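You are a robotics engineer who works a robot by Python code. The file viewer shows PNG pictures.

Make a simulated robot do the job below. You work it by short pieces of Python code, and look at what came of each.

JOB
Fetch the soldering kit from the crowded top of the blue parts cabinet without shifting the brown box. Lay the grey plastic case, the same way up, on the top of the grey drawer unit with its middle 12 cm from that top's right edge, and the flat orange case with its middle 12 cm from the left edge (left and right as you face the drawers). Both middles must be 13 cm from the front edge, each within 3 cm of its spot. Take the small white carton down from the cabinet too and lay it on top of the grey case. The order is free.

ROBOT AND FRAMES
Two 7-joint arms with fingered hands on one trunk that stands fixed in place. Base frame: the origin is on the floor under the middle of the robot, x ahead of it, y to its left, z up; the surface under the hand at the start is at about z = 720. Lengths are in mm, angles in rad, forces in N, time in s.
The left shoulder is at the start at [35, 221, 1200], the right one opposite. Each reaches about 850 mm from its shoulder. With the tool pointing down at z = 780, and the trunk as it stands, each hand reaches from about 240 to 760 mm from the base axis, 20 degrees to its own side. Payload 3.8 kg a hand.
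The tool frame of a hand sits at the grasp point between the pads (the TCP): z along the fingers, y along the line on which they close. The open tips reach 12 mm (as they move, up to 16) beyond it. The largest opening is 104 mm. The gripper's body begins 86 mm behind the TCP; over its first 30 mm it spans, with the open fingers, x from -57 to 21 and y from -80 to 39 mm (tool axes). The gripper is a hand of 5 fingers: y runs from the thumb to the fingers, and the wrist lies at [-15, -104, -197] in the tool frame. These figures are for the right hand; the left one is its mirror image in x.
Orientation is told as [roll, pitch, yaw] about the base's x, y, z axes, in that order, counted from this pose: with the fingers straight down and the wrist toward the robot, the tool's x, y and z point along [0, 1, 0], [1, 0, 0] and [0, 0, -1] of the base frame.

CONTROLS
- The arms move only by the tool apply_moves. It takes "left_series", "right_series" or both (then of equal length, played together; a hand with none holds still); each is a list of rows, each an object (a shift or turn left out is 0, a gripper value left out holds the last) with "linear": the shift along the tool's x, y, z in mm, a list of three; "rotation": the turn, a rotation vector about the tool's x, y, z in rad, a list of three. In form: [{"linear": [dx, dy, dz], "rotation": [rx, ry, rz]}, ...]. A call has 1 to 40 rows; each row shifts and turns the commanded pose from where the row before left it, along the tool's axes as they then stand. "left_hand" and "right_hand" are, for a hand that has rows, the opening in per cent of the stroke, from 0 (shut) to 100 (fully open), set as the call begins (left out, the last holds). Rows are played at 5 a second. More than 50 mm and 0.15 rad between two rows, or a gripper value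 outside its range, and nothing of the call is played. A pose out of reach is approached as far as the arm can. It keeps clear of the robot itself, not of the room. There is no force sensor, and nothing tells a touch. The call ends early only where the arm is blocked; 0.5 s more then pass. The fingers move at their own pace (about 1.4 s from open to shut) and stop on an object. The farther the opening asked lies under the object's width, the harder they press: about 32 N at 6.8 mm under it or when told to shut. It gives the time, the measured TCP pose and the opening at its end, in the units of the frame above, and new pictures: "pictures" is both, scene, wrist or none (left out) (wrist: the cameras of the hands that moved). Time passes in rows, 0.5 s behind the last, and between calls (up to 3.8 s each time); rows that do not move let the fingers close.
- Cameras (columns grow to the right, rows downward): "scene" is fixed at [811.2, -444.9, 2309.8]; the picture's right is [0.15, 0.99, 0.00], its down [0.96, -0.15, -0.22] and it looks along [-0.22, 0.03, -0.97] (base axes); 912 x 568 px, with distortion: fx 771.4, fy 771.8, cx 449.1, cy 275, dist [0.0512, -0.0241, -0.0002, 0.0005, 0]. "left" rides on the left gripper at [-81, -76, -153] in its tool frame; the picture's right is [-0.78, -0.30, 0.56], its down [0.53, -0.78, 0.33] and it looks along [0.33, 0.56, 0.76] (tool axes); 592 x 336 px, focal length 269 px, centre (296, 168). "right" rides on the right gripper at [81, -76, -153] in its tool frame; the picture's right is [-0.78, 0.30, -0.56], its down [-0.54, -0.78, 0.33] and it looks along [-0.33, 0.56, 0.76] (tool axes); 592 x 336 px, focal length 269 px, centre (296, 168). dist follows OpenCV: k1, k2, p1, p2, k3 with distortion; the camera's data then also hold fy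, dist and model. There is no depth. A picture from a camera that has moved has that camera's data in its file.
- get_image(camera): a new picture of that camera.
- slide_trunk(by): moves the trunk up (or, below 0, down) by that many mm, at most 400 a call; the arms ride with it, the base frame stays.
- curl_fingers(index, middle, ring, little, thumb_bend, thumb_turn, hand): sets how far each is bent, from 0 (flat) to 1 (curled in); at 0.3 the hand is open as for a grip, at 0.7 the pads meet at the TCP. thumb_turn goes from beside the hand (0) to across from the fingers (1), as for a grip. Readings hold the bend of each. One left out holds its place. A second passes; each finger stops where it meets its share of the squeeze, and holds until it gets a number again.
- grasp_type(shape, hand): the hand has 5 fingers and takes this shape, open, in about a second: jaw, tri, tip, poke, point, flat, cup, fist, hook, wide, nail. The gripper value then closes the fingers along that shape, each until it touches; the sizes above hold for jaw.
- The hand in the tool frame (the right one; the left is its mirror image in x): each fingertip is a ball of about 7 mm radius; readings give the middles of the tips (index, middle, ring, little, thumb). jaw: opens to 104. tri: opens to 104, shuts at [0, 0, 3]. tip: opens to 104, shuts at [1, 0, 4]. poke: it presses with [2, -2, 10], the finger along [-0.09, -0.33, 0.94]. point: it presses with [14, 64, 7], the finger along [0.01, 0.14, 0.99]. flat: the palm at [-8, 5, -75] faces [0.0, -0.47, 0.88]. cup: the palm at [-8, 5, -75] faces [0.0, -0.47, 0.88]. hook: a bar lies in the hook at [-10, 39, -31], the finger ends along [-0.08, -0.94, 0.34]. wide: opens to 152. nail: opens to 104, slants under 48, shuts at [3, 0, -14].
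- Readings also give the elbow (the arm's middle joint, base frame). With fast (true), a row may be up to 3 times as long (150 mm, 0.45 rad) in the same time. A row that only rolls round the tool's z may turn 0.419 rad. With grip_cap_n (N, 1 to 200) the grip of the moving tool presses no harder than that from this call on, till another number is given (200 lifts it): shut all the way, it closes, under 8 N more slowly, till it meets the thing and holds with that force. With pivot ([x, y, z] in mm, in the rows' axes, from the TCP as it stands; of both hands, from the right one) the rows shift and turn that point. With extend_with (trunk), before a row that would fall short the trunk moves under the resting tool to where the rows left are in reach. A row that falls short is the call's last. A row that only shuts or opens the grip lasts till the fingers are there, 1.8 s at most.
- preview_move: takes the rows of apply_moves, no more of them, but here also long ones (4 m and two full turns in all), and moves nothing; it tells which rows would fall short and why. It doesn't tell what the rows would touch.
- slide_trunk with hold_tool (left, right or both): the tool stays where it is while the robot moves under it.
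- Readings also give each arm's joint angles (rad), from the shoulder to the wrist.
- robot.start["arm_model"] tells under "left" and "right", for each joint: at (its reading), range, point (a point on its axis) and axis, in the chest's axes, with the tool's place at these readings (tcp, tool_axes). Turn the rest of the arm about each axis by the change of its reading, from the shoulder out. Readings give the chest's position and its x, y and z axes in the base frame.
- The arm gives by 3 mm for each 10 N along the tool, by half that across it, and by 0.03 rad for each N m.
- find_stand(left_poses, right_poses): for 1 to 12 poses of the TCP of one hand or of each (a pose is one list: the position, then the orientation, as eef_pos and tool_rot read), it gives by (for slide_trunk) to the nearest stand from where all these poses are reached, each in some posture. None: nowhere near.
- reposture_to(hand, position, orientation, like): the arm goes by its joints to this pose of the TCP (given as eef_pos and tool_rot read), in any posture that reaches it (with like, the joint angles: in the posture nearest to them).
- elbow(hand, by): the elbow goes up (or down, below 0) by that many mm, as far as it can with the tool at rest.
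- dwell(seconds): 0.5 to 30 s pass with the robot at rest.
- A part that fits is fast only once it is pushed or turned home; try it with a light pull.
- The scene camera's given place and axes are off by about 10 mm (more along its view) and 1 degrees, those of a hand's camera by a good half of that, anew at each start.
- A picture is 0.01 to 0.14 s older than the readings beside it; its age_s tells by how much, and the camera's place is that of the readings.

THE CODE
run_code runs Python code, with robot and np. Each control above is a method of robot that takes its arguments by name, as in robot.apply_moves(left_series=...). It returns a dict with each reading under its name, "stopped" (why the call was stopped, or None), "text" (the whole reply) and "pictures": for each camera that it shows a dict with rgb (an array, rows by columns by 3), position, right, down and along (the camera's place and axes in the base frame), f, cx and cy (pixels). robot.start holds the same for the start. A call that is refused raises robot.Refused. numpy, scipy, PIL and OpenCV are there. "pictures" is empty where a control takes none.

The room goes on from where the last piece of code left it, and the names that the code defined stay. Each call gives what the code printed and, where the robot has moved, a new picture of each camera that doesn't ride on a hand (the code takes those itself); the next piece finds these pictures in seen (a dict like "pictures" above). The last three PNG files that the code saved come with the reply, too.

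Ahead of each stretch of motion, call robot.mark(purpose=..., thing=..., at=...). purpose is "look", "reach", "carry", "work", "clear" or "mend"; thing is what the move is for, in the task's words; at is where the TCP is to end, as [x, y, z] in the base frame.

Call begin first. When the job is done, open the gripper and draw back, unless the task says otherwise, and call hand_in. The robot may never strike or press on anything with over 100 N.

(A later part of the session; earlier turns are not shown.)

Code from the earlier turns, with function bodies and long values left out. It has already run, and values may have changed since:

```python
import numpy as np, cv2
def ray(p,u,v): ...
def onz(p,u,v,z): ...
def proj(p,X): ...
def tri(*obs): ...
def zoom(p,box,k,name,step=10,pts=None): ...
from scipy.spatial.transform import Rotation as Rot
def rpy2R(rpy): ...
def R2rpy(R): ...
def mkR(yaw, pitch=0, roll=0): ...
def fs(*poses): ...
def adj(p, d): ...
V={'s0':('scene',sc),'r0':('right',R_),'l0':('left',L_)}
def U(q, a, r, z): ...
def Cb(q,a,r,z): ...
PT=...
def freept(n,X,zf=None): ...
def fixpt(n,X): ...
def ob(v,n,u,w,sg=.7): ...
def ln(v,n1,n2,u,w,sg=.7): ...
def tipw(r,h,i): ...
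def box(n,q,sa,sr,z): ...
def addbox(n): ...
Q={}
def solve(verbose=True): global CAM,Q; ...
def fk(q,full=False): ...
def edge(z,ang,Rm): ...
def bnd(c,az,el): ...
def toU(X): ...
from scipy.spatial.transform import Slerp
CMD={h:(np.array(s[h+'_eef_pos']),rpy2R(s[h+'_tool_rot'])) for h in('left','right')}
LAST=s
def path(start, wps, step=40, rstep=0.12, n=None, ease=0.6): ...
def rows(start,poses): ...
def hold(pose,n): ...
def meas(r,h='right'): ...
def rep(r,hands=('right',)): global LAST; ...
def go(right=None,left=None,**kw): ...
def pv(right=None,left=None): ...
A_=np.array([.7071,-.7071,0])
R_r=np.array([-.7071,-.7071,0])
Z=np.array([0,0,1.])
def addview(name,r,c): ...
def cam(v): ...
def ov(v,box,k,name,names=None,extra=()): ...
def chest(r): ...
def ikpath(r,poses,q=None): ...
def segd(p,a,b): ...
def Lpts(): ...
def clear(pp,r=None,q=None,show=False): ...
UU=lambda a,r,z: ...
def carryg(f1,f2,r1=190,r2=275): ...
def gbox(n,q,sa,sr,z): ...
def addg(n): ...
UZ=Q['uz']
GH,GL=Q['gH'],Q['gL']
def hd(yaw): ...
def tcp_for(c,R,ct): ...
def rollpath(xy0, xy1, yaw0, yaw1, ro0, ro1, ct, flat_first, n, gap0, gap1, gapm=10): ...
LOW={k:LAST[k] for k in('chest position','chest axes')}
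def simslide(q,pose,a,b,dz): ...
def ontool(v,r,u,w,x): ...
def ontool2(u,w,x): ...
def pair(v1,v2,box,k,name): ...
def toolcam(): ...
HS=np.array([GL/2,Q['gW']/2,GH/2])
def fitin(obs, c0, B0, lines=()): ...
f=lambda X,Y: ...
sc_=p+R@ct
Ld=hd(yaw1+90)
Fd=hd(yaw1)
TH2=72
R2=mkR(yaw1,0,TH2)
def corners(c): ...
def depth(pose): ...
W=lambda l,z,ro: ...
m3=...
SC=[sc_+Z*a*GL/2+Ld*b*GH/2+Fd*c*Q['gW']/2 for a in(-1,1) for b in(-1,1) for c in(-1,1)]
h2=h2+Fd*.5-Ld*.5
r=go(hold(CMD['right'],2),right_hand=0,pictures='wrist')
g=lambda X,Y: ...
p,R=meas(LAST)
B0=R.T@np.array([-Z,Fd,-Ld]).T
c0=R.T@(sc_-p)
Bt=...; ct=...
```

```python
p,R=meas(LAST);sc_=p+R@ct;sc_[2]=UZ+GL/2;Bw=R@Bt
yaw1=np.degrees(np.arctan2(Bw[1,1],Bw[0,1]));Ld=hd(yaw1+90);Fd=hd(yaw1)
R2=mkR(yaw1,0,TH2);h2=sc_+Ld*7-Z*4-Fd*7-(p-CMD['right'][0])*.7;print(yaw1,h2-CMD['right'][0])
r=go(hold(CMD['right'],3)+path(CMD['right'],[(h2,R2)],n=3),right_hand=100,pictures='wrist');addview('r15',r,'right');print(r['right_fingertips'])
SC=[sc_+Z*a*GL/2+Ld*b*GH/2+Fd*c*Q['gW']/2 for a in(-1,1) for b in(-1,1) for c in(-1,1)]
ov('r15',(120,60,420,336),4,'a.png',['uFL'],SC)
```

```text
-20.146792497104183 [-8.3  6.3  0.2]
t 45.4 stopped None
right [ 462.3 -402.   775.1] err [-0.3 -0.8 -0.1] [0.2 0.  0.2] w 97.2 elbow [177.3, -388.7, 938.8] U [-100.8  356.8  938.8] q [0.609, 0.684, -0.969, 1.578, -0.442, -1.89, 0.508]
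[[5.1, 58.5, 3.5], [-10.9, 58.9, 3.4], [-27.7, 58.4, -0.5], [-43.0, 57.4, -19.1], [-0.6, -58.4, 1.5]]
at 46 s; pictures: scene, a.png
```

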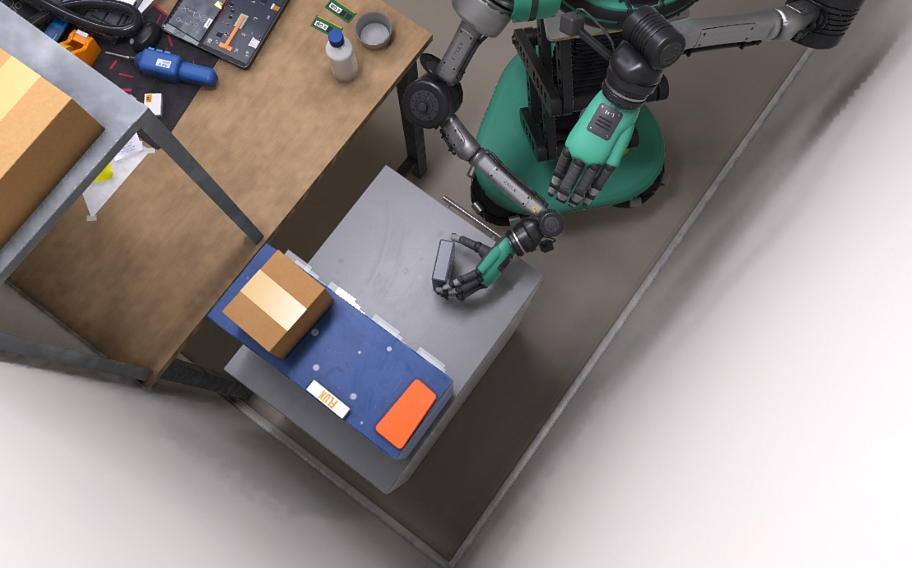

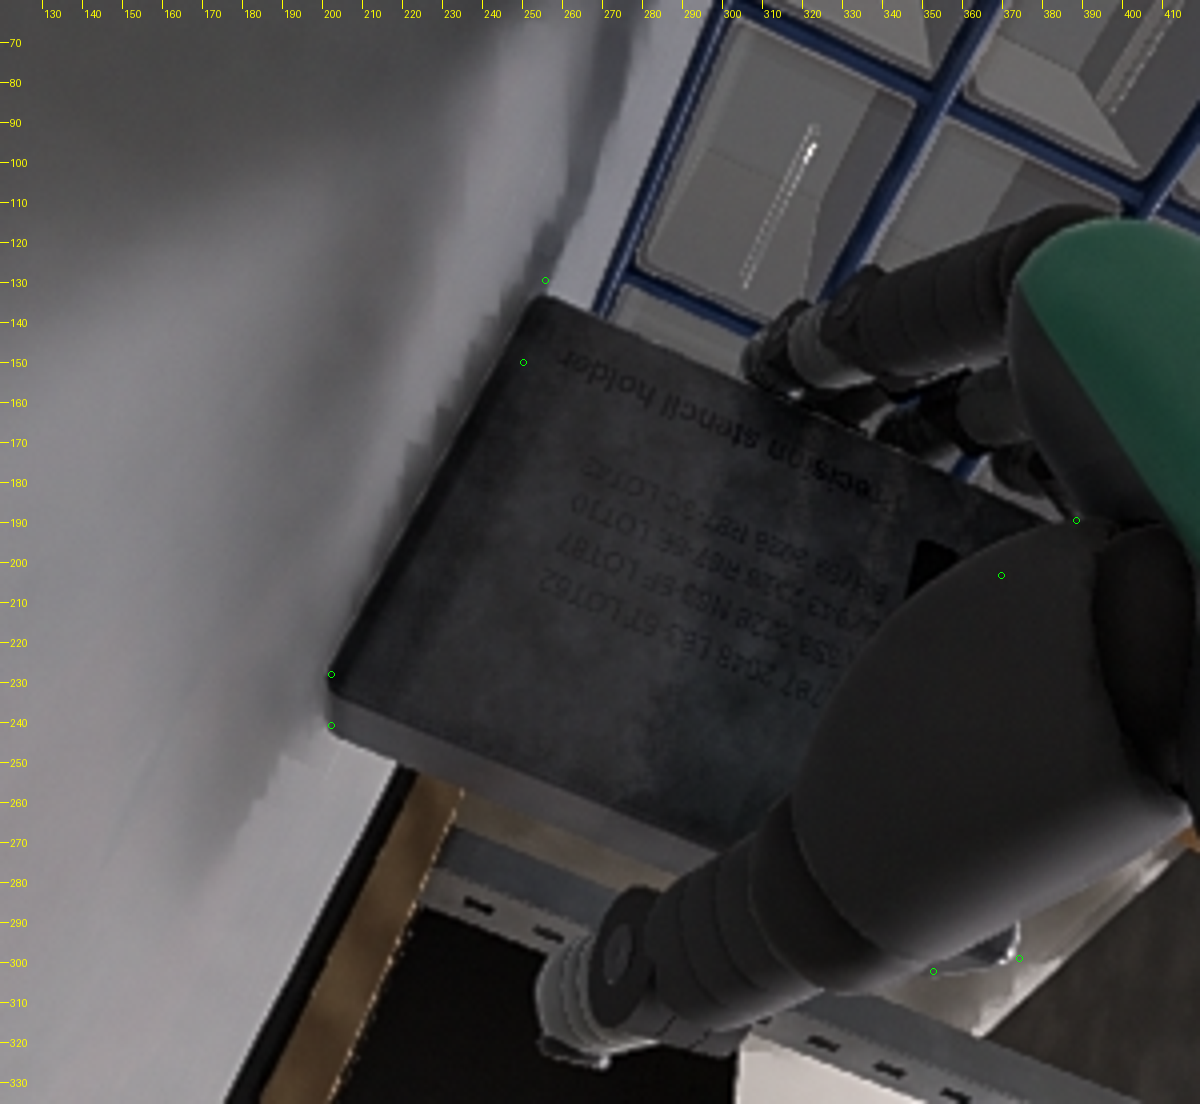

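```python
r=go(hold(CMD['right'],3),right_hand=0,pictures='wrist');addview('r16',r,'right');print(r['right_fingertips'],r['right_bend'])
ov('r16',(120,60,420,336),4,'a.png',['uFL'],SC)
addview('l16',robot.get_image(camera='left'),'left');zoom(V['l16'][1],(400,120,520,240),9,'b.png')
```

```text
t 49.2 stopped None
right [ 462.7 -401.7  775.5] err [ 0.1 -0.5  0.3] [0.3 0.1 0.2] w 84.7 elbow [177.3, -388.7, 938.8] U [-100.8  356.8  938.8] q [0.609, 0.684, -0.969, 1.58, -0.44, -1.89, 0.504]
[[5.6, 50.0, 5.8], [-11.3, 48.3, 3.5], [-27.7, 48.6, 0.7], [-42.7, 48.3, -15.3], [1.3, -44.6, 3.6]] [0.35, 0.38, 0.38, 0.39, 0.44, 0.98]
at 49 s; pictures: scene, a.png, b.png
```

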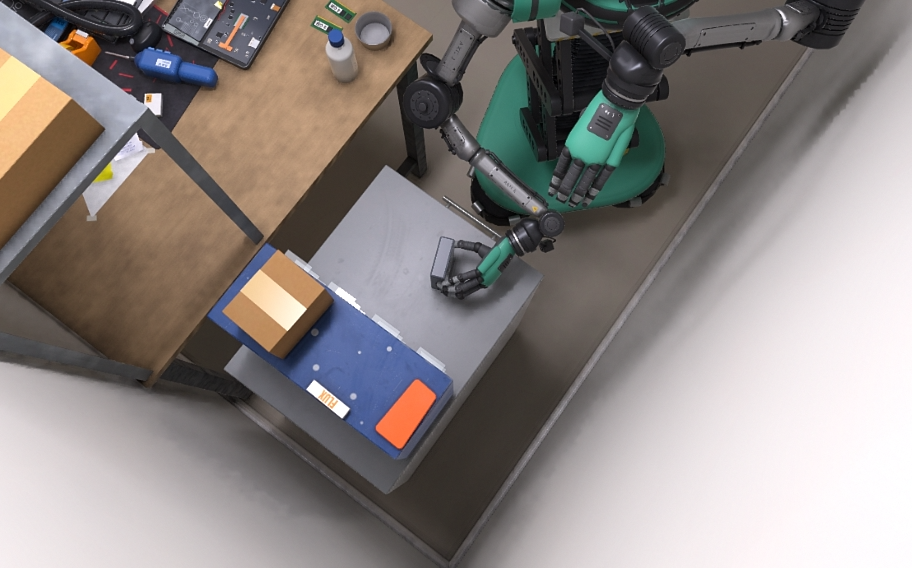

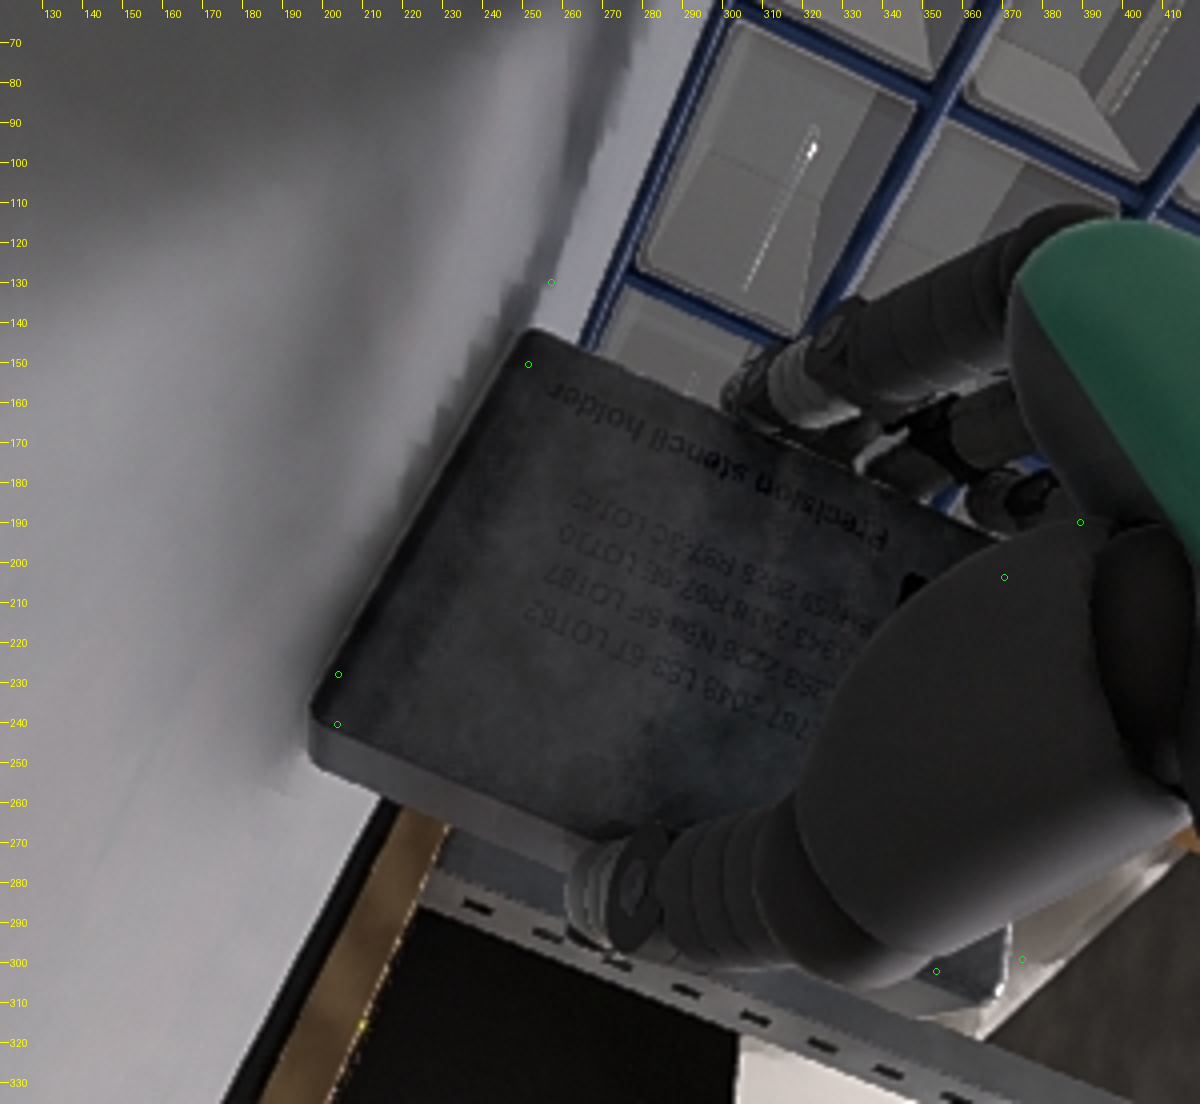

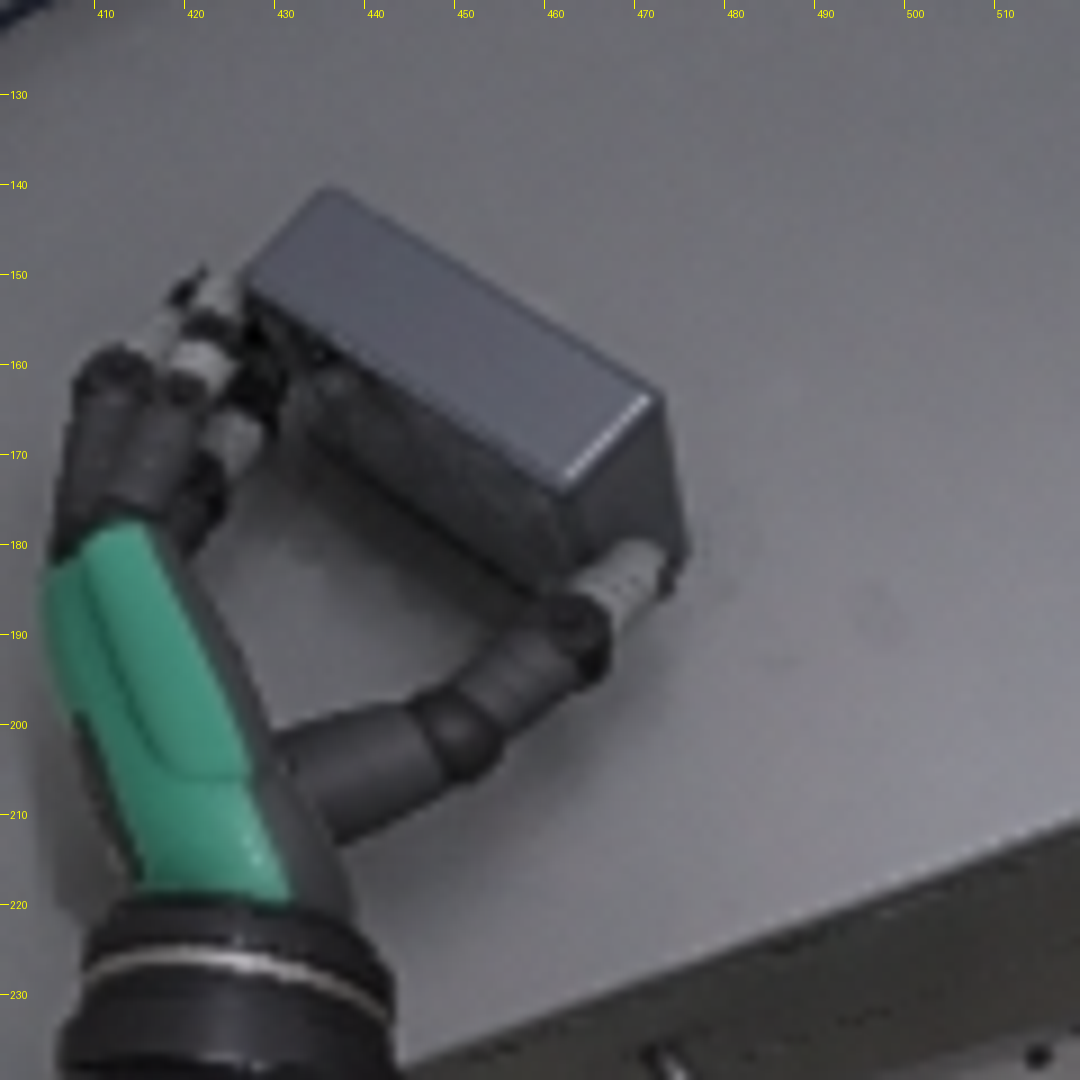

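```python
p,R=meas(LAST)
B0=R.T@np.array([-Z,Fd,-Ld]).T;c0=R.T@(sc_-p)+[0,-5,0]
ct,Bt=fitin([((1,1,-1),*g(528,323)),((1,-1,-1),*g(306,714)),((1,-1,1),*g(306,764)),((-1,-1,-1),*g(1004,1003))],c0,B0,[((1,1,-1),(-1,1,-1),*g(1005,540)),((-1,-1,-1),(-1,1,-1),*g(1012,925)),((1,-1,1),(-1,-1,1),*g(565,870))])
print(ct,Bt*100,p+R@ct,R@Bt*100)
for t in LAST['right_fingertips']:print(Bt.T@(np.array(t)-ct))
tgt=UU(130,Q['uW']-120,UZ)
Bfin=np.array([hd(45.2),hd(-44.8),-Z]).T;Rfin=Bfin@Bt.T
def objpath(c0,Ra,c1,Rb,ct,Bt,n,gap0,gap1,gapm):
    out=[];sl=Slerp([0,1],Rot.from_matrix([Ra,Rb]))
    for i in range(1,n+1):
        u=i/n;u=.4*u+.6*(3*u*u-2*u**3);R=sl(u).as_matrix()
        c=np.r_[c0[:2]+(c1[:2]-c0[:2])*u,UZ+gap0+(gap1-gap0)*u+gapm*np.sin(np.pi*u)+np.abs((R@Bt)[2])@HS]
        out.append((c-R@ct,R))
    return out
pc,Rc=CMD['right']
m4=[(pc+Z*3,Rc),(pc+Z*7,Rc)]+objpath(pc+Rc@ct,Rc,tgt,Rfin,ct,Bt,19,8,10,3)
clear(m4);rr=pv(m4);print(np.degrees(R2rpy(Rfin)),m4[-1][0])
```

```text
shift [ 1.  -1.4  2. ] turn [ 2.3 -0.2  1.1] res [-0.1 -0.3  0.3 -0.3  0.2  0.3 -0.3  0.1  0.3 -0.  -0.4]
[-5.7  1.5  7.8] [[ 94.9  -2.4 -31.5]
 [  0.9  99.9  -4.7]
 [ 31.6   4.2  94.8]] [ 461.  -410.8  778.5] [[   0.4   92.2  -38.6]
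 [  -0.5  -38.6  -92.2]
 [-100.     0.6    0.3]]
[10.6 48.1 -7.7]
[-6.2 46.7 -4.5]
[-22.7  47.3  -2. ]
[-41.9  46.7 -12.4]
[  4.9 -46.4  -4. ]
{'bottle': 107, 'bowl': 179, 'desk': 180, 'left': 245, 'lim': 6, 'err': 0} end elbow [ -63.1 -466.8 1035.5] [-46.  54.  32. 113.  32. -38.  69.] 21
every row is in reach
right fingertips at the last pose, as now bent (base frame): [[425.0, -536.0, 756.0], [412.0, -546.0, 752.0], [400.0, -559.0, 749.0], [388.0, -571.0, 759.0], [353.0, -473.0, 752.0]]
[ 18.4  -2.7 -44.3] [ 384.1 -505.3  756.8]
at 49 s; pictures: scene
```

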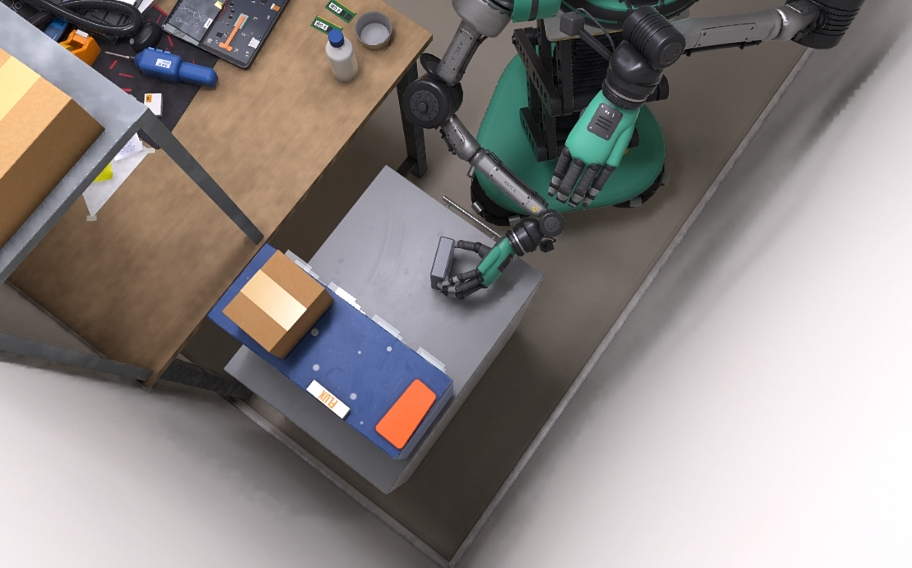

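```python
robot.mark(purpose='carry',thing='grey plastic case',at=[float(x) for x in m4[-1][0]-Z*10])
r=go(m4,pictures='wrist');addview('r17',r,'right');print(r['right_fingertips'],r['right_bend'])
pair('r16','r17',(180,100,400,336),3,'a.png')
p,R=meas(LAST);SC=[p+R@(ct+Bt@(HS*np.array([a,b,c]))) for a in(-1,1) for b in(-1,1) for c in(-1,1)]
ov('r17',(120,60,420,336),4,'b.png',['uFL'],SC)
```

```text
t 53.8 stopped None
right [ 384.4 -506.4  756.8] err [ 0.3 -1.1  0. ] [-0.2 -0.  -0. ] w 84.3 elbow [-67.9, -460.3, 1024.2] U [-224.1  580.4 1024.2] q [-0.77, 0.908, 0.562, 1.983, 0.564, -0.681, 1.147]
[[5.7, 48.9, 6.0], [-11.3, 48.3, 3.5], [-28.2, 48.4, -0.4], [-41.7, 46.3, -14.0], [-0.2, -45.9, 2.7]] [0.35, 0.39, 0.39, 0.4, 0.45, 0.99]
at 54 s; pictures: scene, a.png, b.png
```

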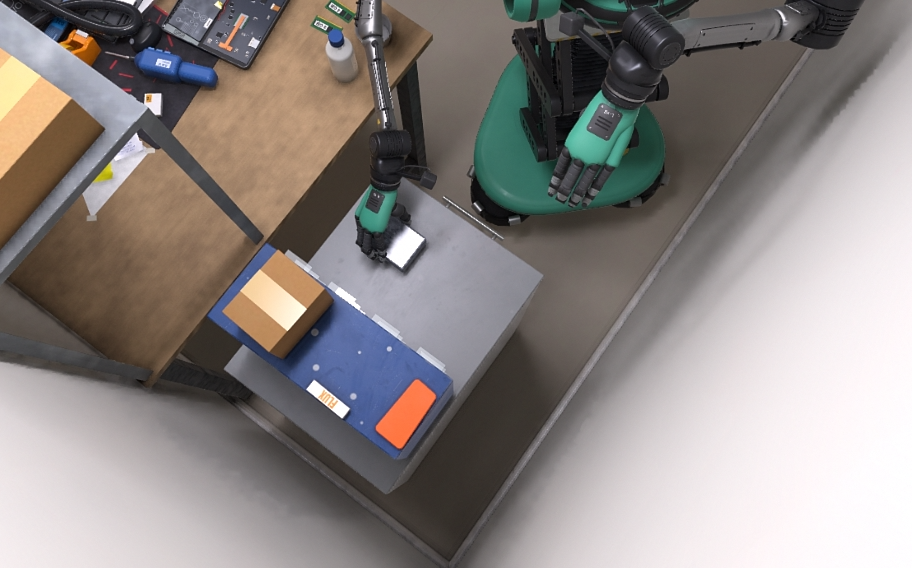

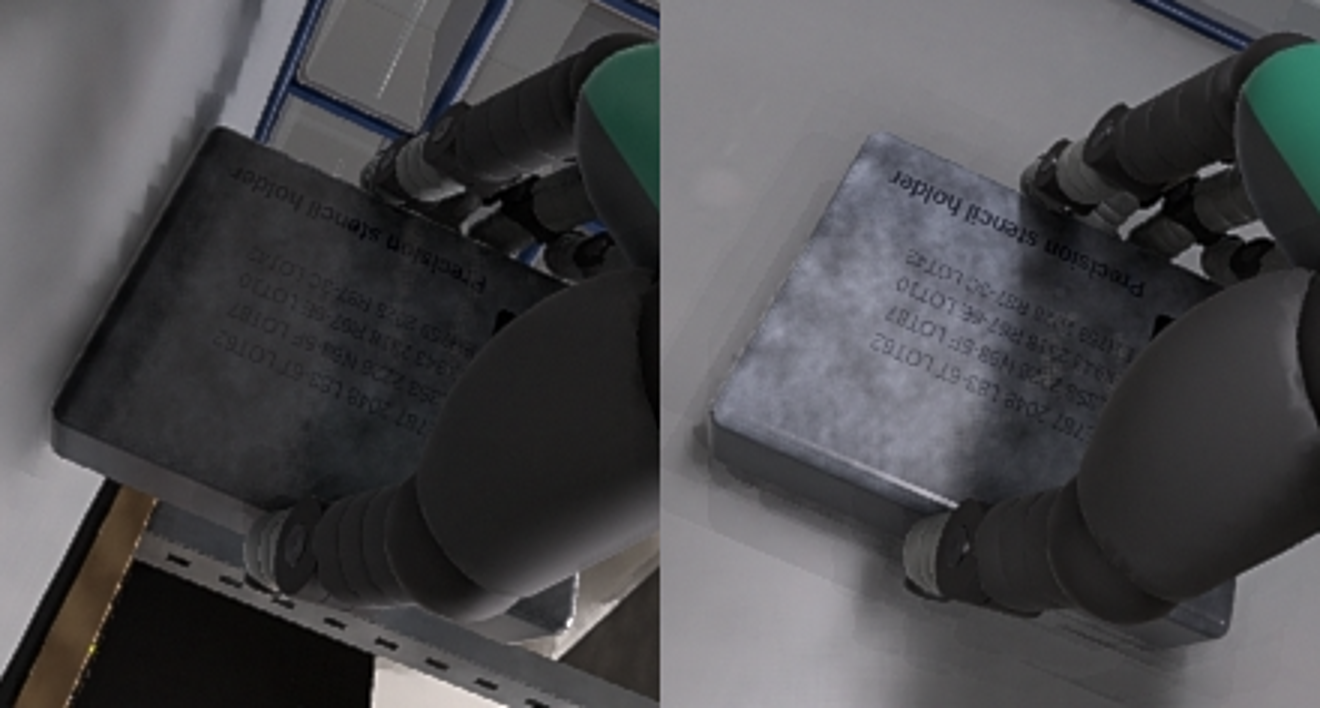

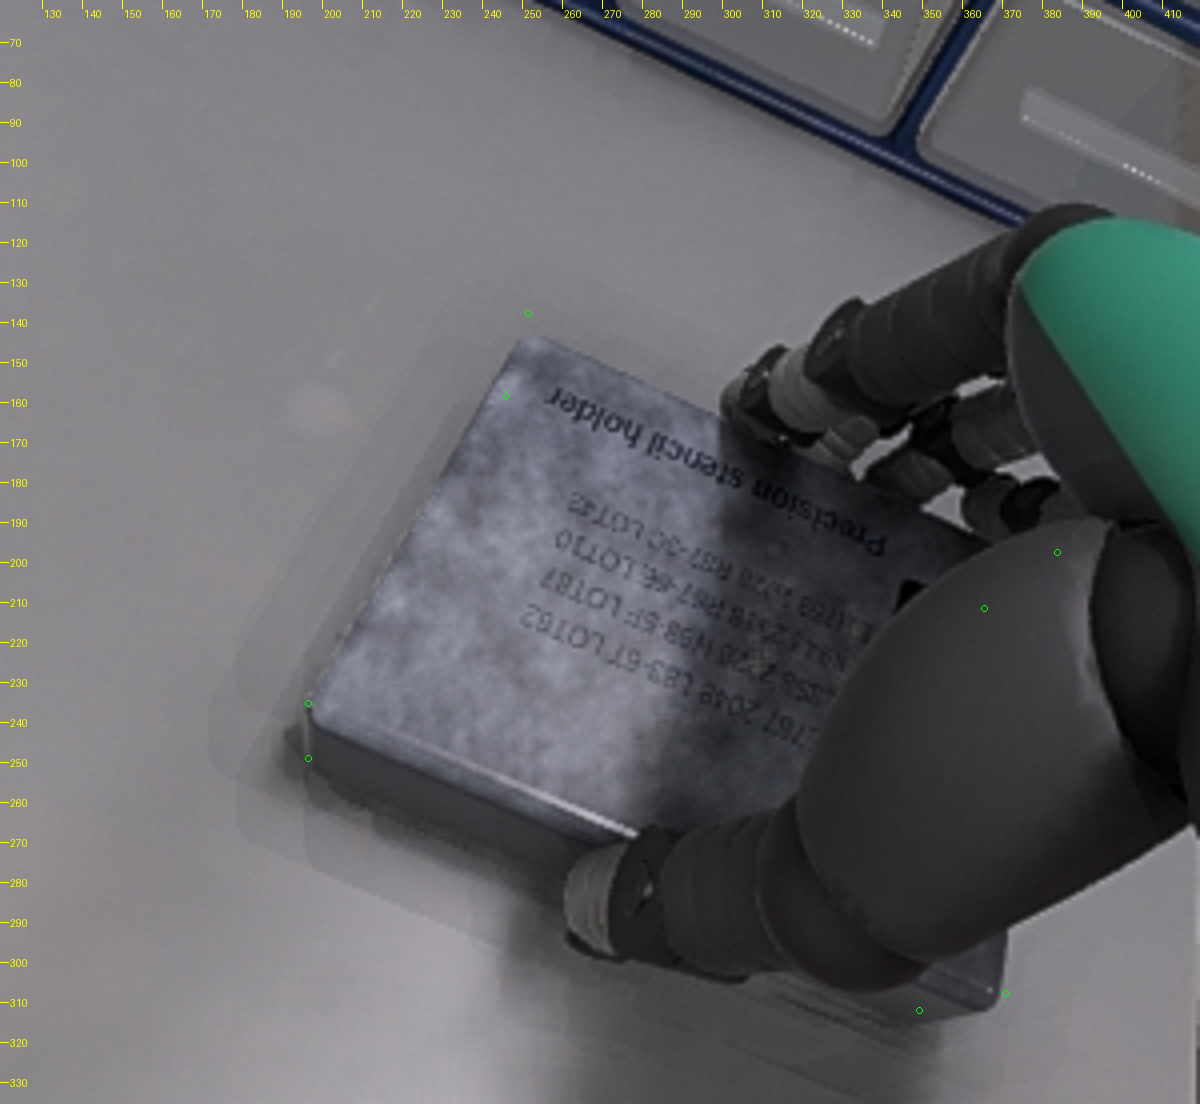

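```python
pc,Rc=CMD['right']
r=go(path(CMD['right'],[(pc-Z*10,Rc)],n=3))
robot.mark(purpose='clear',thing='grey plastic case',at=[float(x) for x in pc+Z*50])
r=go(hold(CMD['right'],2),right_hand=100,pictures='wrist');addview('r18',r,'right');print(r['right_fingertips'])
pair('r17','r18',(180,100,400,336),3,'a.png')
oc={n:PT[n](Q) for n in('oFL','oFR','oBL','oBR')}
def toC(X):
    u=toU(X);t=np.radians(Q['cth']);a,r_=u[0]-Q['ca'],u[1]-Q['cl'];return np.array([a*np.cos(t)-r_*np.sin(t),r_*np.cos(t)+a*np.sin(t),X[2]-Q['cz']])
for n in oc:print(n,toC(oc[n]))
Ro=mkR(44.4,0,39);o0=np.array([756.9,-513.5,Q['cz']+8])-Ro@np.array([0,0,6.])
preo=o0-A_*45+Z*45
pc,Rc=CMD['right']
m5=path(CMD['right'],[(pc+Z*55,Rc),(UU(165,225,930),mkR(-10,0,8)),(UU(250,95,1075),mkR(35,0,33)),(preo,Ro)],step=46,rstep=.135)
q=clear(m5,show=True);pv(m5)
```

```text
t 54.8 stopped None
right [ 384.9 -506.1  748.5] err [ 0.8 -0.8  1.7] [-0.5 -0.3 -0. ] w 84.3 elbow [-64.2, -461.1, 1023.0] U [-220.9  578.4 1023. ] q [-0.756, 0.911, 0.527, 1.962, 0.534, -0.656, 1.169]
t 56.3 stopped None
right [ 384.4 -506.1  747.5] err [ 0.3 -0.8  0.7] [-0.2  0.1 -0. ] w 101.0 elbow [-64.4, -463.9, 1022.9] U [-219.1  580.5 1022.9] q [-0.752, 0.916, 0.522, 1.957, 0.538, -0.66, 1.169]
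[[5.4, 53.8, 4.2], [-9.8, 59.2, 4.6], [-28.2, 59.8, 0.4], [-43.1, 57.5, -20.3], [0.1, -59.9, 1.3]]
oFL [36.8  3.4  7.1]
oFR [33.  49.2  7.1]
oBL [142.5  -0.3   7.1]
oBR [139.8  56.2   7.1]
[128.  293.6 770.3] elbow [ -67.9 -463.3 1032.1] q [-46.  53.  35. 115.  34. -40.  66.] {'bottle': 109, 'bowl': 175, 'desk': 232, 'left': 324, 'lim': 20, 'err': 0}
[128.2 293.3 810. ] elbow [ -73.7 -465.9 1044.2] q [-50.  53.  43. 119.  39. -44.  63.] {'bottle': 120, 'bowl': 187, 'desk': 244, 'left': 294, 'lim': 16, 'err': 0}
[132.7 284.4 847.5] elbow [ -60.7 -478.6 1061.9] q [-52.  57.  50. 121.  46. -50.  58.] {'bottle': 129, 'bowl': 205, 'desk': 262, 'left': 259, 'lim': 14, 'err': 0}
[138.5 273.4 867.8] elbow [ -41.1 -490.3 1075.9] q [-53.  62.  53. 121.  50. -54.  52.] {'bottle': 137, 'bowl': 219, 'desk': 276, 'left': 236, 'lim': 13, 'err': 0}
[144.6 261.8 883.6] elbow [ -20.4 -499.4 1088.4] q [-53.  67.  55. 119.  54. -57.  46.] {'bottle': 147, 'bowl': 233, 'desk': 288, 'left': 217, 'lim': 13, 'err': 0}
[151.2 249.6 898.4] elbow [   0.3 -506.1 1100.4] q [-53.  72.  57. 118.  56. -59.  40.] {'bottle': 159, 'bowl': 248, 'desk': 300, 'left': 200, 'lim': 13, 'err': 0}
[158.4 236.5 914.3] elbow [  20.2 -510.5 1111.8] q [-52.  76.  58. 116.  59. -61.  34.] {'bottle': 172, 'bowl': 263, 'desk': 312, 'left': 185, 'lim': 14, 'err': 0}
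[166.8 221.8 934.8] elbow [  37.5 -512.9 1122. ] q [-51.  80.  60. 114.  61. -62.  27.] {'bottle': 186, 'bowl': 277, 'desk': 322, 'left': 170, 'lim': 15, 'err': 0}
[175.1 206.3 959.2] elbow [  52.  -513.8 1131.3] q [-50.  84.  61. 113.  64. -62.  20.] {'bottle': 198, 'bowl': 290, 'desk': 331, 'left': 155, 'lim': 16, 'err': 0}
[183.2 190.3 984.3] elbow [  66.1 -513.8 1141.1] q [-49.  87.  63. 111.  67. -62.  13.] {'bottle': 212, 'bowl': 304, 'desk': 341, 'left': 141, 'lim': 17, 'err': 0}
[ 192.   173.5 1009.2] elbow [  80.5 -512.7 1151.9] q [-47.  90.  64. 109.  70. -62.   5.] {'bottle': 227, 'bowl': 318, 'desk': 352, 'left': 130, 'lim': 19, 'err': 0}
[ 202.4  155.5 1032.8] elbow [  95.9 -510.2 1163.8] q [-47.  94.  65. 105.  73. -61.  -2.] {'bottle': 244, 'bowl': 335, 'desk': 364, 'left': 120, 'lim': 19, 'err': 0}
[ 215.6  135.4 1053.9] elbow [ 113.2 -506.  1176.9] q [-46.  98.  65. 101.  77. -59. -11.] {'bottle': 263, 'bowl': 353, 'desk': 378, 'left': 112, 'lim': 20, 'err': 0}
[ 234.1  112.  1070.1] elbow [ 134.2 -498.7 1190.6] q [-47. 103.  66.  95.  81. -55. -20.] {'bottle': 285, 'bowl': 374, 'desk': 393, 'left': 107, 'lim': 19, 'err': 0}
[ 264.2   83.4 1076.1] elbow [ 163.5 -485.8 1203.3] q [-50. 110.  66.  85.  87. -50. -31.] {'bottle': 312, 'bowl': 398, 'desk': 409, 'left': 109, 'lim': 16, 'err': 0}
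[ 302.9   60.4 1077.7] elbow [ 197.4 -467.1 1209.4] q [-55. 118.  67.  72.  95. -45. -44.] {'bottle': 338, 'bowl': 419, 'desk': 423, 'left': 126, 'lim': 11, 'err': 0}
[ 333.3   44.6 1078.3] elbow [ 226.6 -447.6 1208.1] q [-60. 124.  70.  60. 103. -44. -55.] {'bottle': 358, 'bowl': 435, 'desk': 431, 'left': 144, 'lim': 6, 'err': 0}
[ 349.4   36.3 1078.4] elbow [ 243.8 -433.9 1205. ] q [-63. 128.  72.  52. 107. -44. -62.] {'bottle': 369, 'bowl': 443, 'desk': 434, 'left': 156, 'lim': 3, 'err': 0}
{'bottle': 109, 'bowl': 175, 'desk': 232, 'left': 107, 'lim': 3, 'err': 0} end elbow [ 243.8 -433.9 1205. ] [-63. 128.  72.  52. 107. -44. -62.] 18
every row is in reach
right fingertips at the last pose, as now bent (base frame): [[759.0, -440.0, 1072.0], [771.0, -446.0, 1082.0], [780.0, -453.0, 1096.0], [778.0, -454.0, 1121.0], [680.0, -522.0, 1078.0]]
at 56 s; pictures: scene, a.png
```

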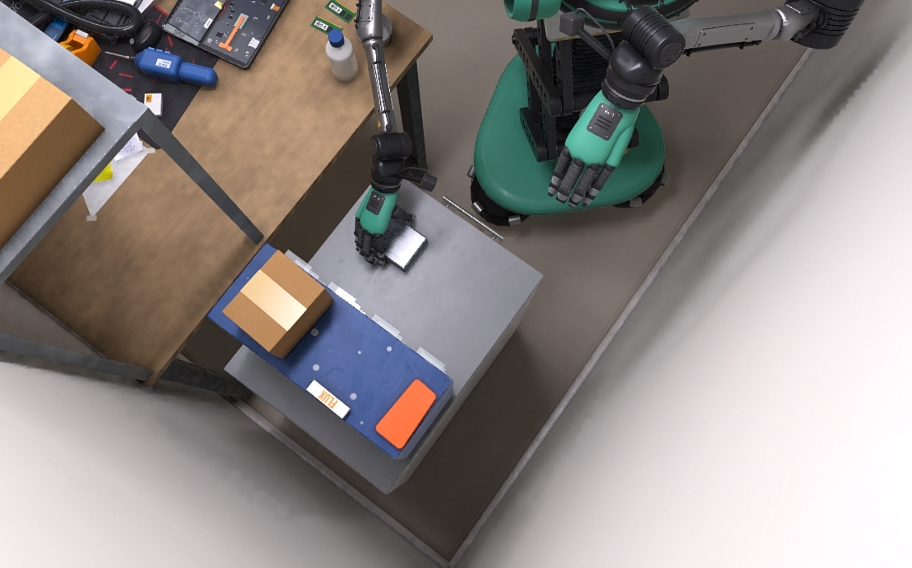

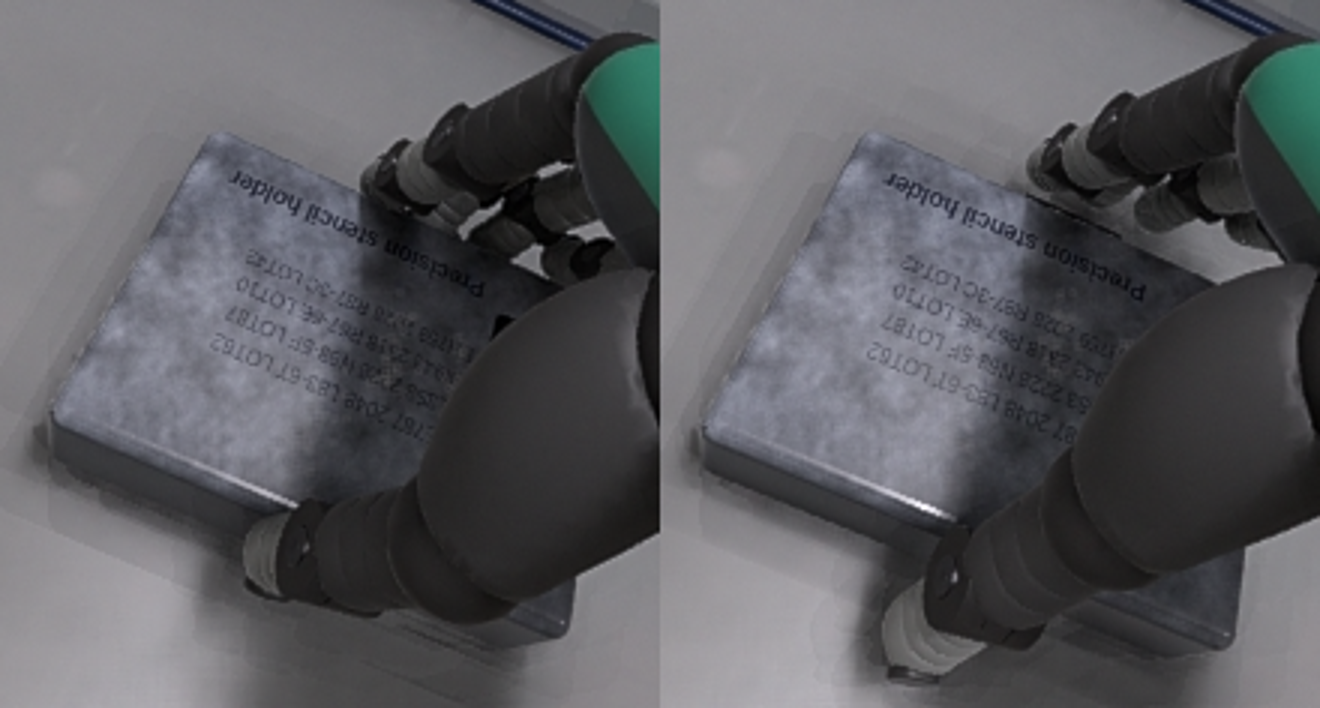

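```python
MID={k:LAST[k] for k in('chest position','chest axes')}
cands={
'a':[(pc+Z*55,Rc),(UU(165,225,930),mkR(-10,0,8)),(UU(250,95,1075),mkR(35,0,33)),(preo,Ro)],
'b':[(pc+Z*55,Rc),(UU(160,200,890),mkR(-5,0,22)),(UU(215,120,1040),mkR(25,0,36)),(UU(270,70,1078),mkR(38,0,39)),(preo,Ro)],
'c':[(pc+Z*55,Rc),(UU(165,170,870),mkR(5,0,25)),(UU(215,100,1030),mkR(35,0,39)),(UU(270,60,1078),mkR(44,0,39)),(preo,Ro)],
'd':[(pc+Z*55,Rc),(UU(160,250,900),mkR(0,0,20)),(UU(205,170,1040),mkR(30,0,36)),(UU(270,95,1078),mkR(42,0,39)),(preo,Ro)]}
for k,w in cands.items():
    m=path(CMD['right'],w,step=46,rstep=.135);print(k,end=' ');q=clear(m)
    q=simslide(q,m[-1],MID,LOW,0);Ls=CMD['left'];CMD['left']=(Ls[0]-Z*100,Ls[1])
    q=clear(path(m[-1],[(o0,Ro)],step=10),LOW,q)
    for yw in(45,0,-45):
        Rq=mkR(yw,0,39)
        pb=path((o0,Ro),[(o0+Z*20+R_r*10,Ro),(UU(290,110,1060),Ro),(UU(200,150,1020),mkR(45+(yw-45)*.1,0,39)),(UU(150,150,870),mkR(45+(yw-45)*.7,0,39)),(UU(130,120,740),Rq)],step=44,rstep=.13);print('   ',yw,end=' ');q3=clear(pb,LOW,q)
    CMD['left']=Ls
```

```text
a {'bottle': 109, 'bowl': 175, 'desk': 232, 'left': 107, 'lim': 3, 'err': 0} end elbow [ 243.8 -433.9 1205. ] [-63. 128.  72.  52. 107. -44. -62.] 18
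{'bottle': 325, 'bowl': 394, 'desk': 366, 'left': 141, 'lim': 14, 'err': 0} end elbow [ 294.9 -416.7 1111. ] [-52. 133.  78.  38. 110. -55. -71.] 8
    45 {'bottle': 59, 'bowl': 143, 'desk': 181, 'left': 118, 'lim': 14, 'err': 0} end elbow [  66.3 -510.4  991.8] [-42.  78.  36. 126.  34. -33.  -5.] 14
    0 {'bottle': 106, 'bowl': 193, 'desk': 213, 'left': 115, 'lim': 8, 'err': 0} end elbow [ 204.1 -491.1 1045.5] [-58. 108.  49. 124.  25. -77.  58.] 14
    -45 {'bottle': 130, 'bowl': 217, 'desk': 230, 'left': 54, 'lim': -1, 'err': 0} end elbow [ 294.5 -431.3 1044.5] [ -67.  129.   59.  100.   54. -102.   84.] 18
b {'bottle': 109, 'bowl': 175, 'desk': 232, 'left': 100, 'lim': 6, 'err': 0} end elbow [ 243.3 -432.6 1211.5] [-60. 128.  67.  52. 111. -43. -63.] 18
{'bottle': 329, 'bowl': 398, 'desk': 371, 'left': 141, 'lim': 14, 'err': 0} end elbow [ 293.9 -415.9 1115.7] [-50. 133.  73.  38. 114. -54. -72.] 8
    45 {'bottle': 49, 'bowl': 129, 'desk': 167, 'left': 118, 'lim': 13, 'err': 0} end elbow [  60.6 -507.1  976.3] [-34.  75.  30. 126.  36. -34.  -9.] 14
    0 {'bottle': 103, 'bowl': 189, 'desk': 208, 'left': 115, 'lim': 11, 'err': 0} end elbow [ 208.9 -488.5 1055.8] [-53. 110.  43. 124.  26. -76.  60.] 14
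    -45 {'bottle': 129, 'bowl': 215, 'desk': 228, 'left': 54, 'lim': 3, 'err': 0} end elbow [ 298.2 -426.7 1056.1] [ -63.  131.   55.  100.   57. -100.   86.] 18
c {'bottle': 109, 'bowl': 175, 'desk': 232, 'left': 107, 'lim': 8, 'err': 0} end elbow [ 243.  -430.7 1217.9] [-58. 129.  62.  52. 115. -41. -64.] 20
{'bottle': 332, 'bowl': 402, 'desk': 377, 'left': 141, 'lim': 14, 'err': 0} end elbow [ 293.  -414.8 1120.4] [-48. 133.  68.  38. 118. -53. -72.] 8
    45 {'bottle': 38, 'bowl': 114, 'desk': 150, 'left': 118, 'lim': 13, 'err': 0} end elbow [  52.5 -500.   951.5] [-25.  70.  24. 126.  38. -37. -16.] 14
    0 {'bottle': 98, 'bowl': 184, 'desk': 201, 'left': 115, 'lim': 11, 'err': 0} end elbow [ 214.6 -484.6 1068. ] [-48. 112.  37. 124.  27. -75.  63.] 14
    -45 {'bottle': 127, 'bowl': 213, 'desk': 225, 'left': 54, 'lim': 6, 'err': 0} end elbow [ 302.  -421.2 1067.9] [-60. 132.  50. 100.  59. -98.  87.] 18
d {'bottle': 109, 'bowl': 175, 'desk': 232, 'left': 138, 'lim': 2, 'err': 0} end elbow [ 244.  -434.4 1202.6] [-64. 128.  74.  52. 106. -45. -62.] 19
{'bottle': 324, 'bowl': 393, 'desk': 364, 'left': 141, 'lim': 14, 'err': 0} end elbow [ 295.3 -416.9 1109.3] [-52. 132.  80.  38. 108. -55. -71.] 8
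    45 {'bottle': 63, 'bowl': 147, 'desk': 186, 'left': 118, 'lim': 14, 'err': 0} end elbow [  68.  -511.1  996. ] [-45.  79.  39. 126.  33. -32.  -4.] 14
    0 {'bottle': 107, 'bowl': 194, 'desk': 215, 'left': 115, 'lim': 6, 'err': 0} end elbow [ 202.6 -491.9 1042.1] [-60. 108.  51. 124.  25. -78.  58.] 14
    -45 {'bottle': 130, 'bowl': 217, 'desk': 231, 'left': 54, 'lim': -2, 'err': 0} end elbow [ 293.1 -432.7 1040.3] [ -68.  129.   61.  100.   53. -103.   84.] 18
at 56 s; pictures: none, as the robot has not moved
```

```python
m5=path(CMD['right'],cands['b'],step=46,rstep=.135)
robot.mark(purpose='reach',thing='flat orange case',at=[float(x) for x in o0])
r=go(m5)
r=robot.grasp_type(shape='tip',hand='right');print(r['right_fingertips'],r['right_bend'])
r=robot.slide_trunk(by=-100,hold_tool='right');CMD['left']=(CMD['left'][0]-Z*100,CMD['left'][1]);rep(r,('right','left'));print(r['chest position'])
addview('r19',robot.get_image(camera='right'),'right');addview('l19',robot.get_image(camera='left'),'left');V['s19']=('scene',robot.get_image(camera='scene')['pictures']['scene'])
ov('r19',(160,100,400,336),5,'a.png',[n for n in PT if n[0] in 'cowd'],[tipw(r,'right',i) for i in(0,4)])
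GT=[UU(130+a*Q['gW']/2,Q['uW']-120+b*GL/2,UZ+GH) for a in(-1,1) for b in(-1,1)]
ov('s19',(340,200,450,300),8,'b.png',['uFR'],GT)
```

```text
t 60.6 stopped None
right [ 722.8 -479.1 1078.8] err [ 0.4 -0.1  0.4] [-0.1 -0.1  0.1] w 99.0 elbow [243.2, -432.7, 1214.4] U [ -23.   341.5 1214.4] q [-1.012, 2.251, 1.103, 0.909, 1.991, -0.726, -1.107]
[[0.2, 54.9, 2.9], [-8.6, -3.5, -42.1], [-25.1, -7.9, -50.1], [-37.4, -9.2, -55.3], [0.5, -58.4, 2.0]] [0.32, 0.9, 0.92, 0.92, 0.35, 0.98]
t 63.8 stopped None
right [ 723.6 -479.  1079.4] err [ 1.2 -0.   1. ] [-0.1 -0.2  0.1] w 96.3 elbow [254.6, -434.1, 1144.6] U [ -14.   334.4 1144.6] q [-0.63, 2.227, 1.105, 0.946, 1.939, -0.951, -1.052]
left [ 443.2 -207.  1136.3] err [-0.6 -1.8 -0.1] [-0.   0.   0.1] w 103.7 elbow [329.8, 165.6, 1191.0] U [-383.6 -143.8 1191. ] q [2.405, -0.096, -1.23, 1.229, -1.564, 1.513, -2.402]
[51.7, -0.3, 1043.1]
at 64 s; pictures: scene, a.png, b.png
```

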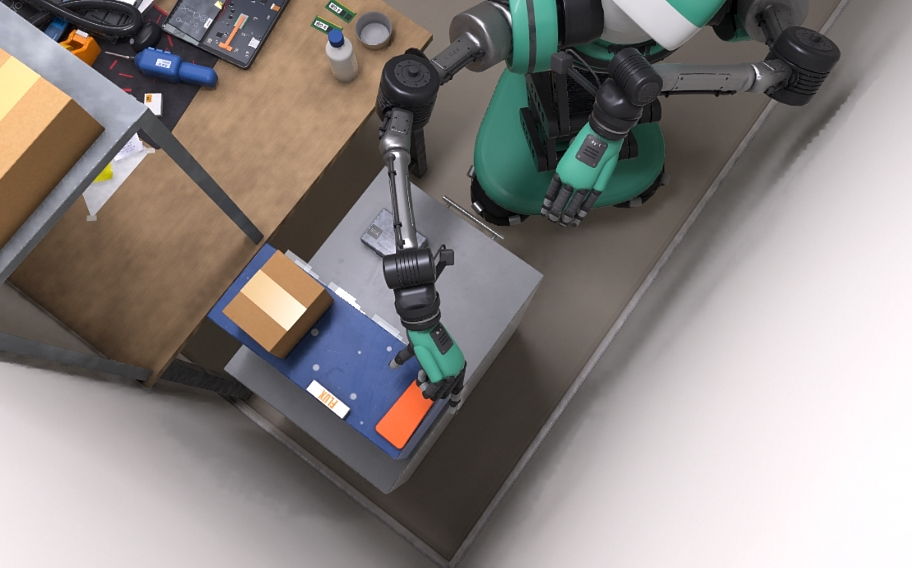

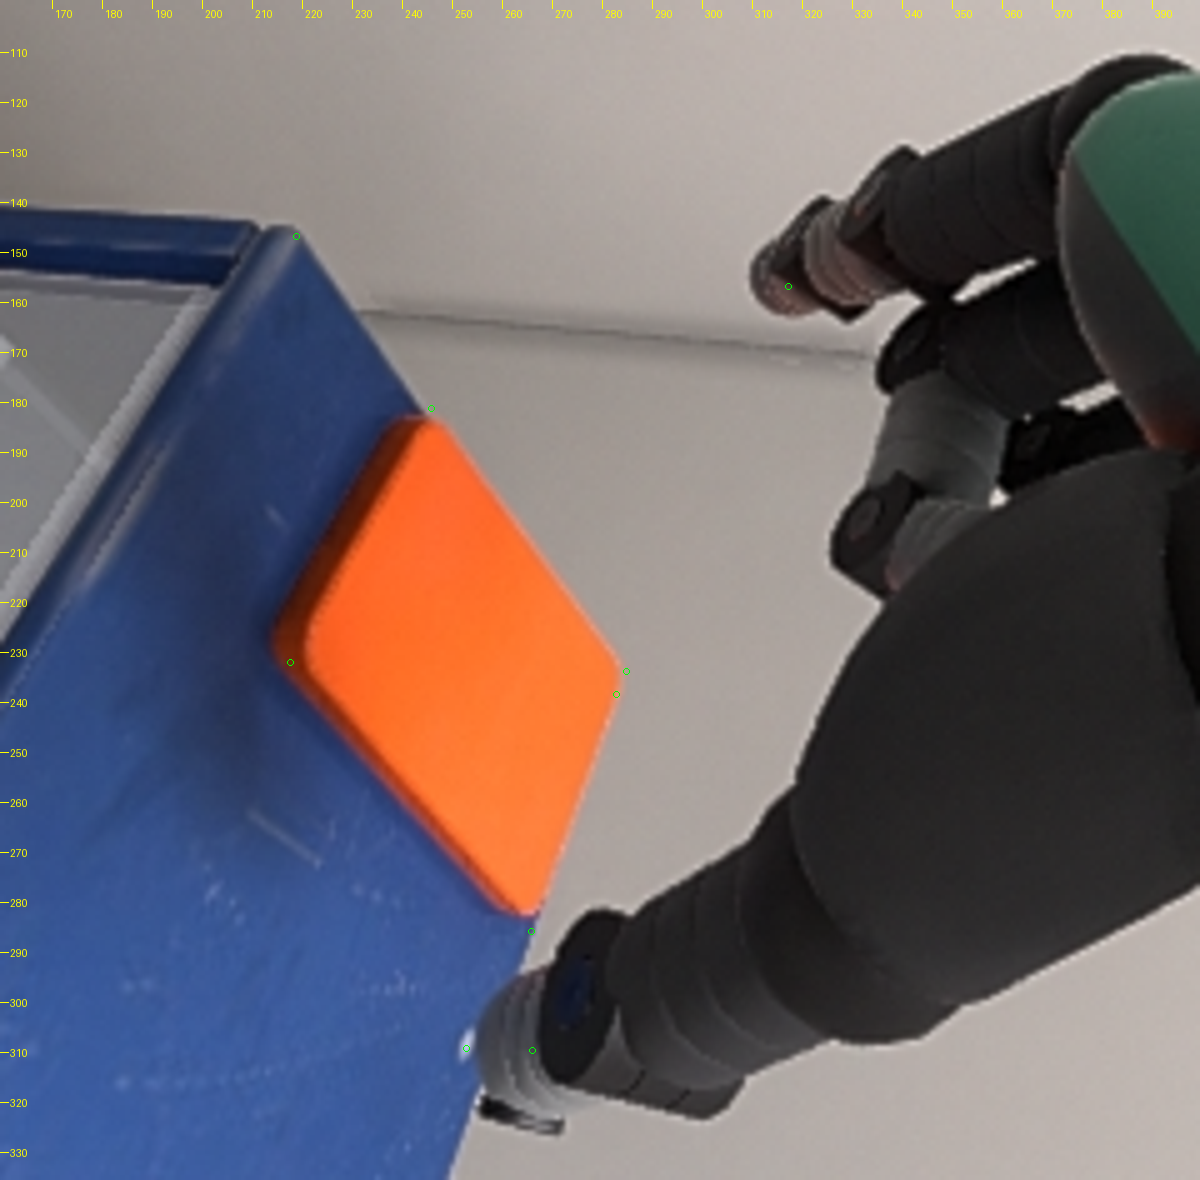

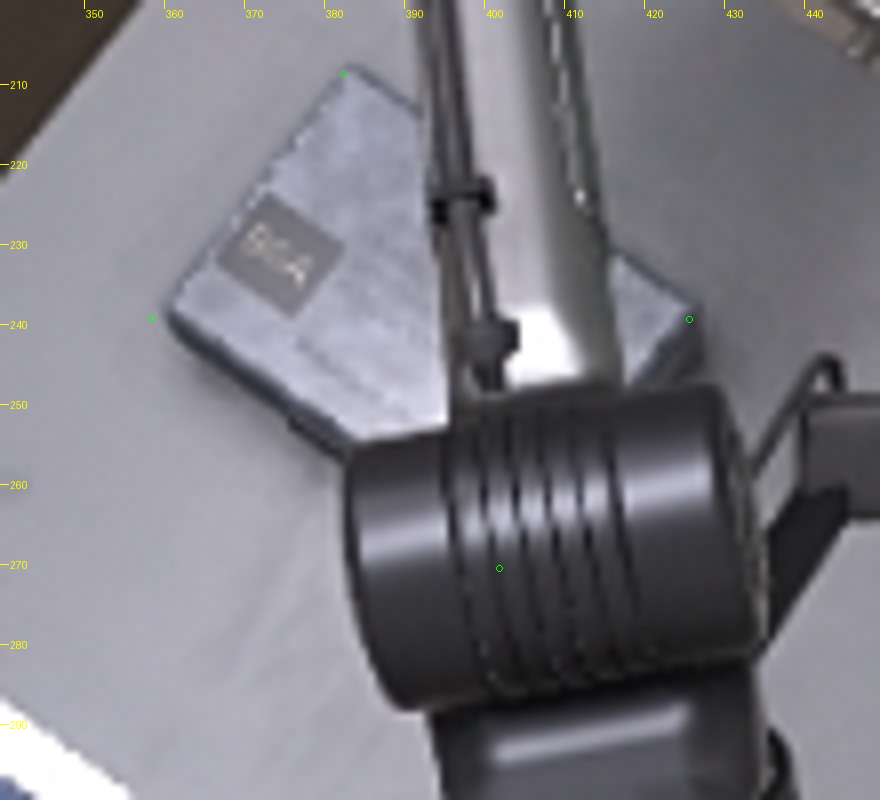

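```python
zoom(V['r19'][1],(200,170,300,295),10,'a.png',5)
zoom(V['r3'][1],(290,60,350,140),14,'b.png',5)
im=V['r19'][1]['rgb']
for v in(195,205,215,222,240,250,262):
    u0={195:224,205:218,215:212,222:209,240:216,250:225,262:236}[v]
    print(v,u0,[tuple(int(c) for c in im[v,u])[0] for u in range(u0,u0+18)],[int(im[v,u,2]) for u in range(u0,u0+18)])
```

```text
195 224 [42, 38, 37, 33, 31, 31, 42, 52, 68, 80, 85, 91, 99, 134, 186, 216, 248, 255] [102, 97, 94, 88, 84, 77, 68, 45, 27, 16, 11, 9, 2, 10, 28, 29, 42, 42]
205 218 [43, 38, 37, 34, 31, 31, 36, 46, 55, 72, 81, 84, 93, 113, 163, 216, 241, 253] [101, 95, 92, 86, 82, 77, 66, 48, 23, 15, 13, 9, 5, 2, 18, 37, 39, 40]
215 212 [40, 39, 34, 34, 29, 28, 37, 45, 55, 72, 83, 88, 95, 108, 154, 202, 231, 252] [94, 93, 88, 86, 79, 74, 68, 49, 25, 17, 13, 10, 6, 1, 19, 34, 36, 41]
222 209 [37, 33, 31, 29, 29, 30, 42, 53, 70, 77, 86, 93, 101, 140, 195, 219, 245, 251] [81, 77, 73, 70, 68, 60, 48, 25, 16, 9, 10, 9, 2, 12, 34, 31, 40, 37]
240 216 [35, 34, 33, 35, 44, 62, 93, 113, 119, 130, 156, 193, 222, 247, 253, 254, 255, 255] [91, 89, 87, 83, 80, 70, 64, 49, 28, 16, 16, 26, 31, 40, 37, 36, 38, 38]
250 225 [43, 41, 40, 42, 53, 73, 107, 134, 146, 161, 192, 236, 249, 255, 255, 254, 255, 255] [112, 110, 107, 104, 100, 90, 80, 61, 36, 22, 24, 43, 41, 44, 45, 44, 46, 49]
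262 236 [48, 46, 49, 48, 65, 93, 129, 157, 168, 184, 223, 248, 255, 255, 255, 255, 253, 255] [128, 124, 124, 116, 115, 105, 91, 69, 42, 28, 43, 51, 57, 58, 58, 60, 59, 60]
at 64 s; pictures: a.png, b.png
```

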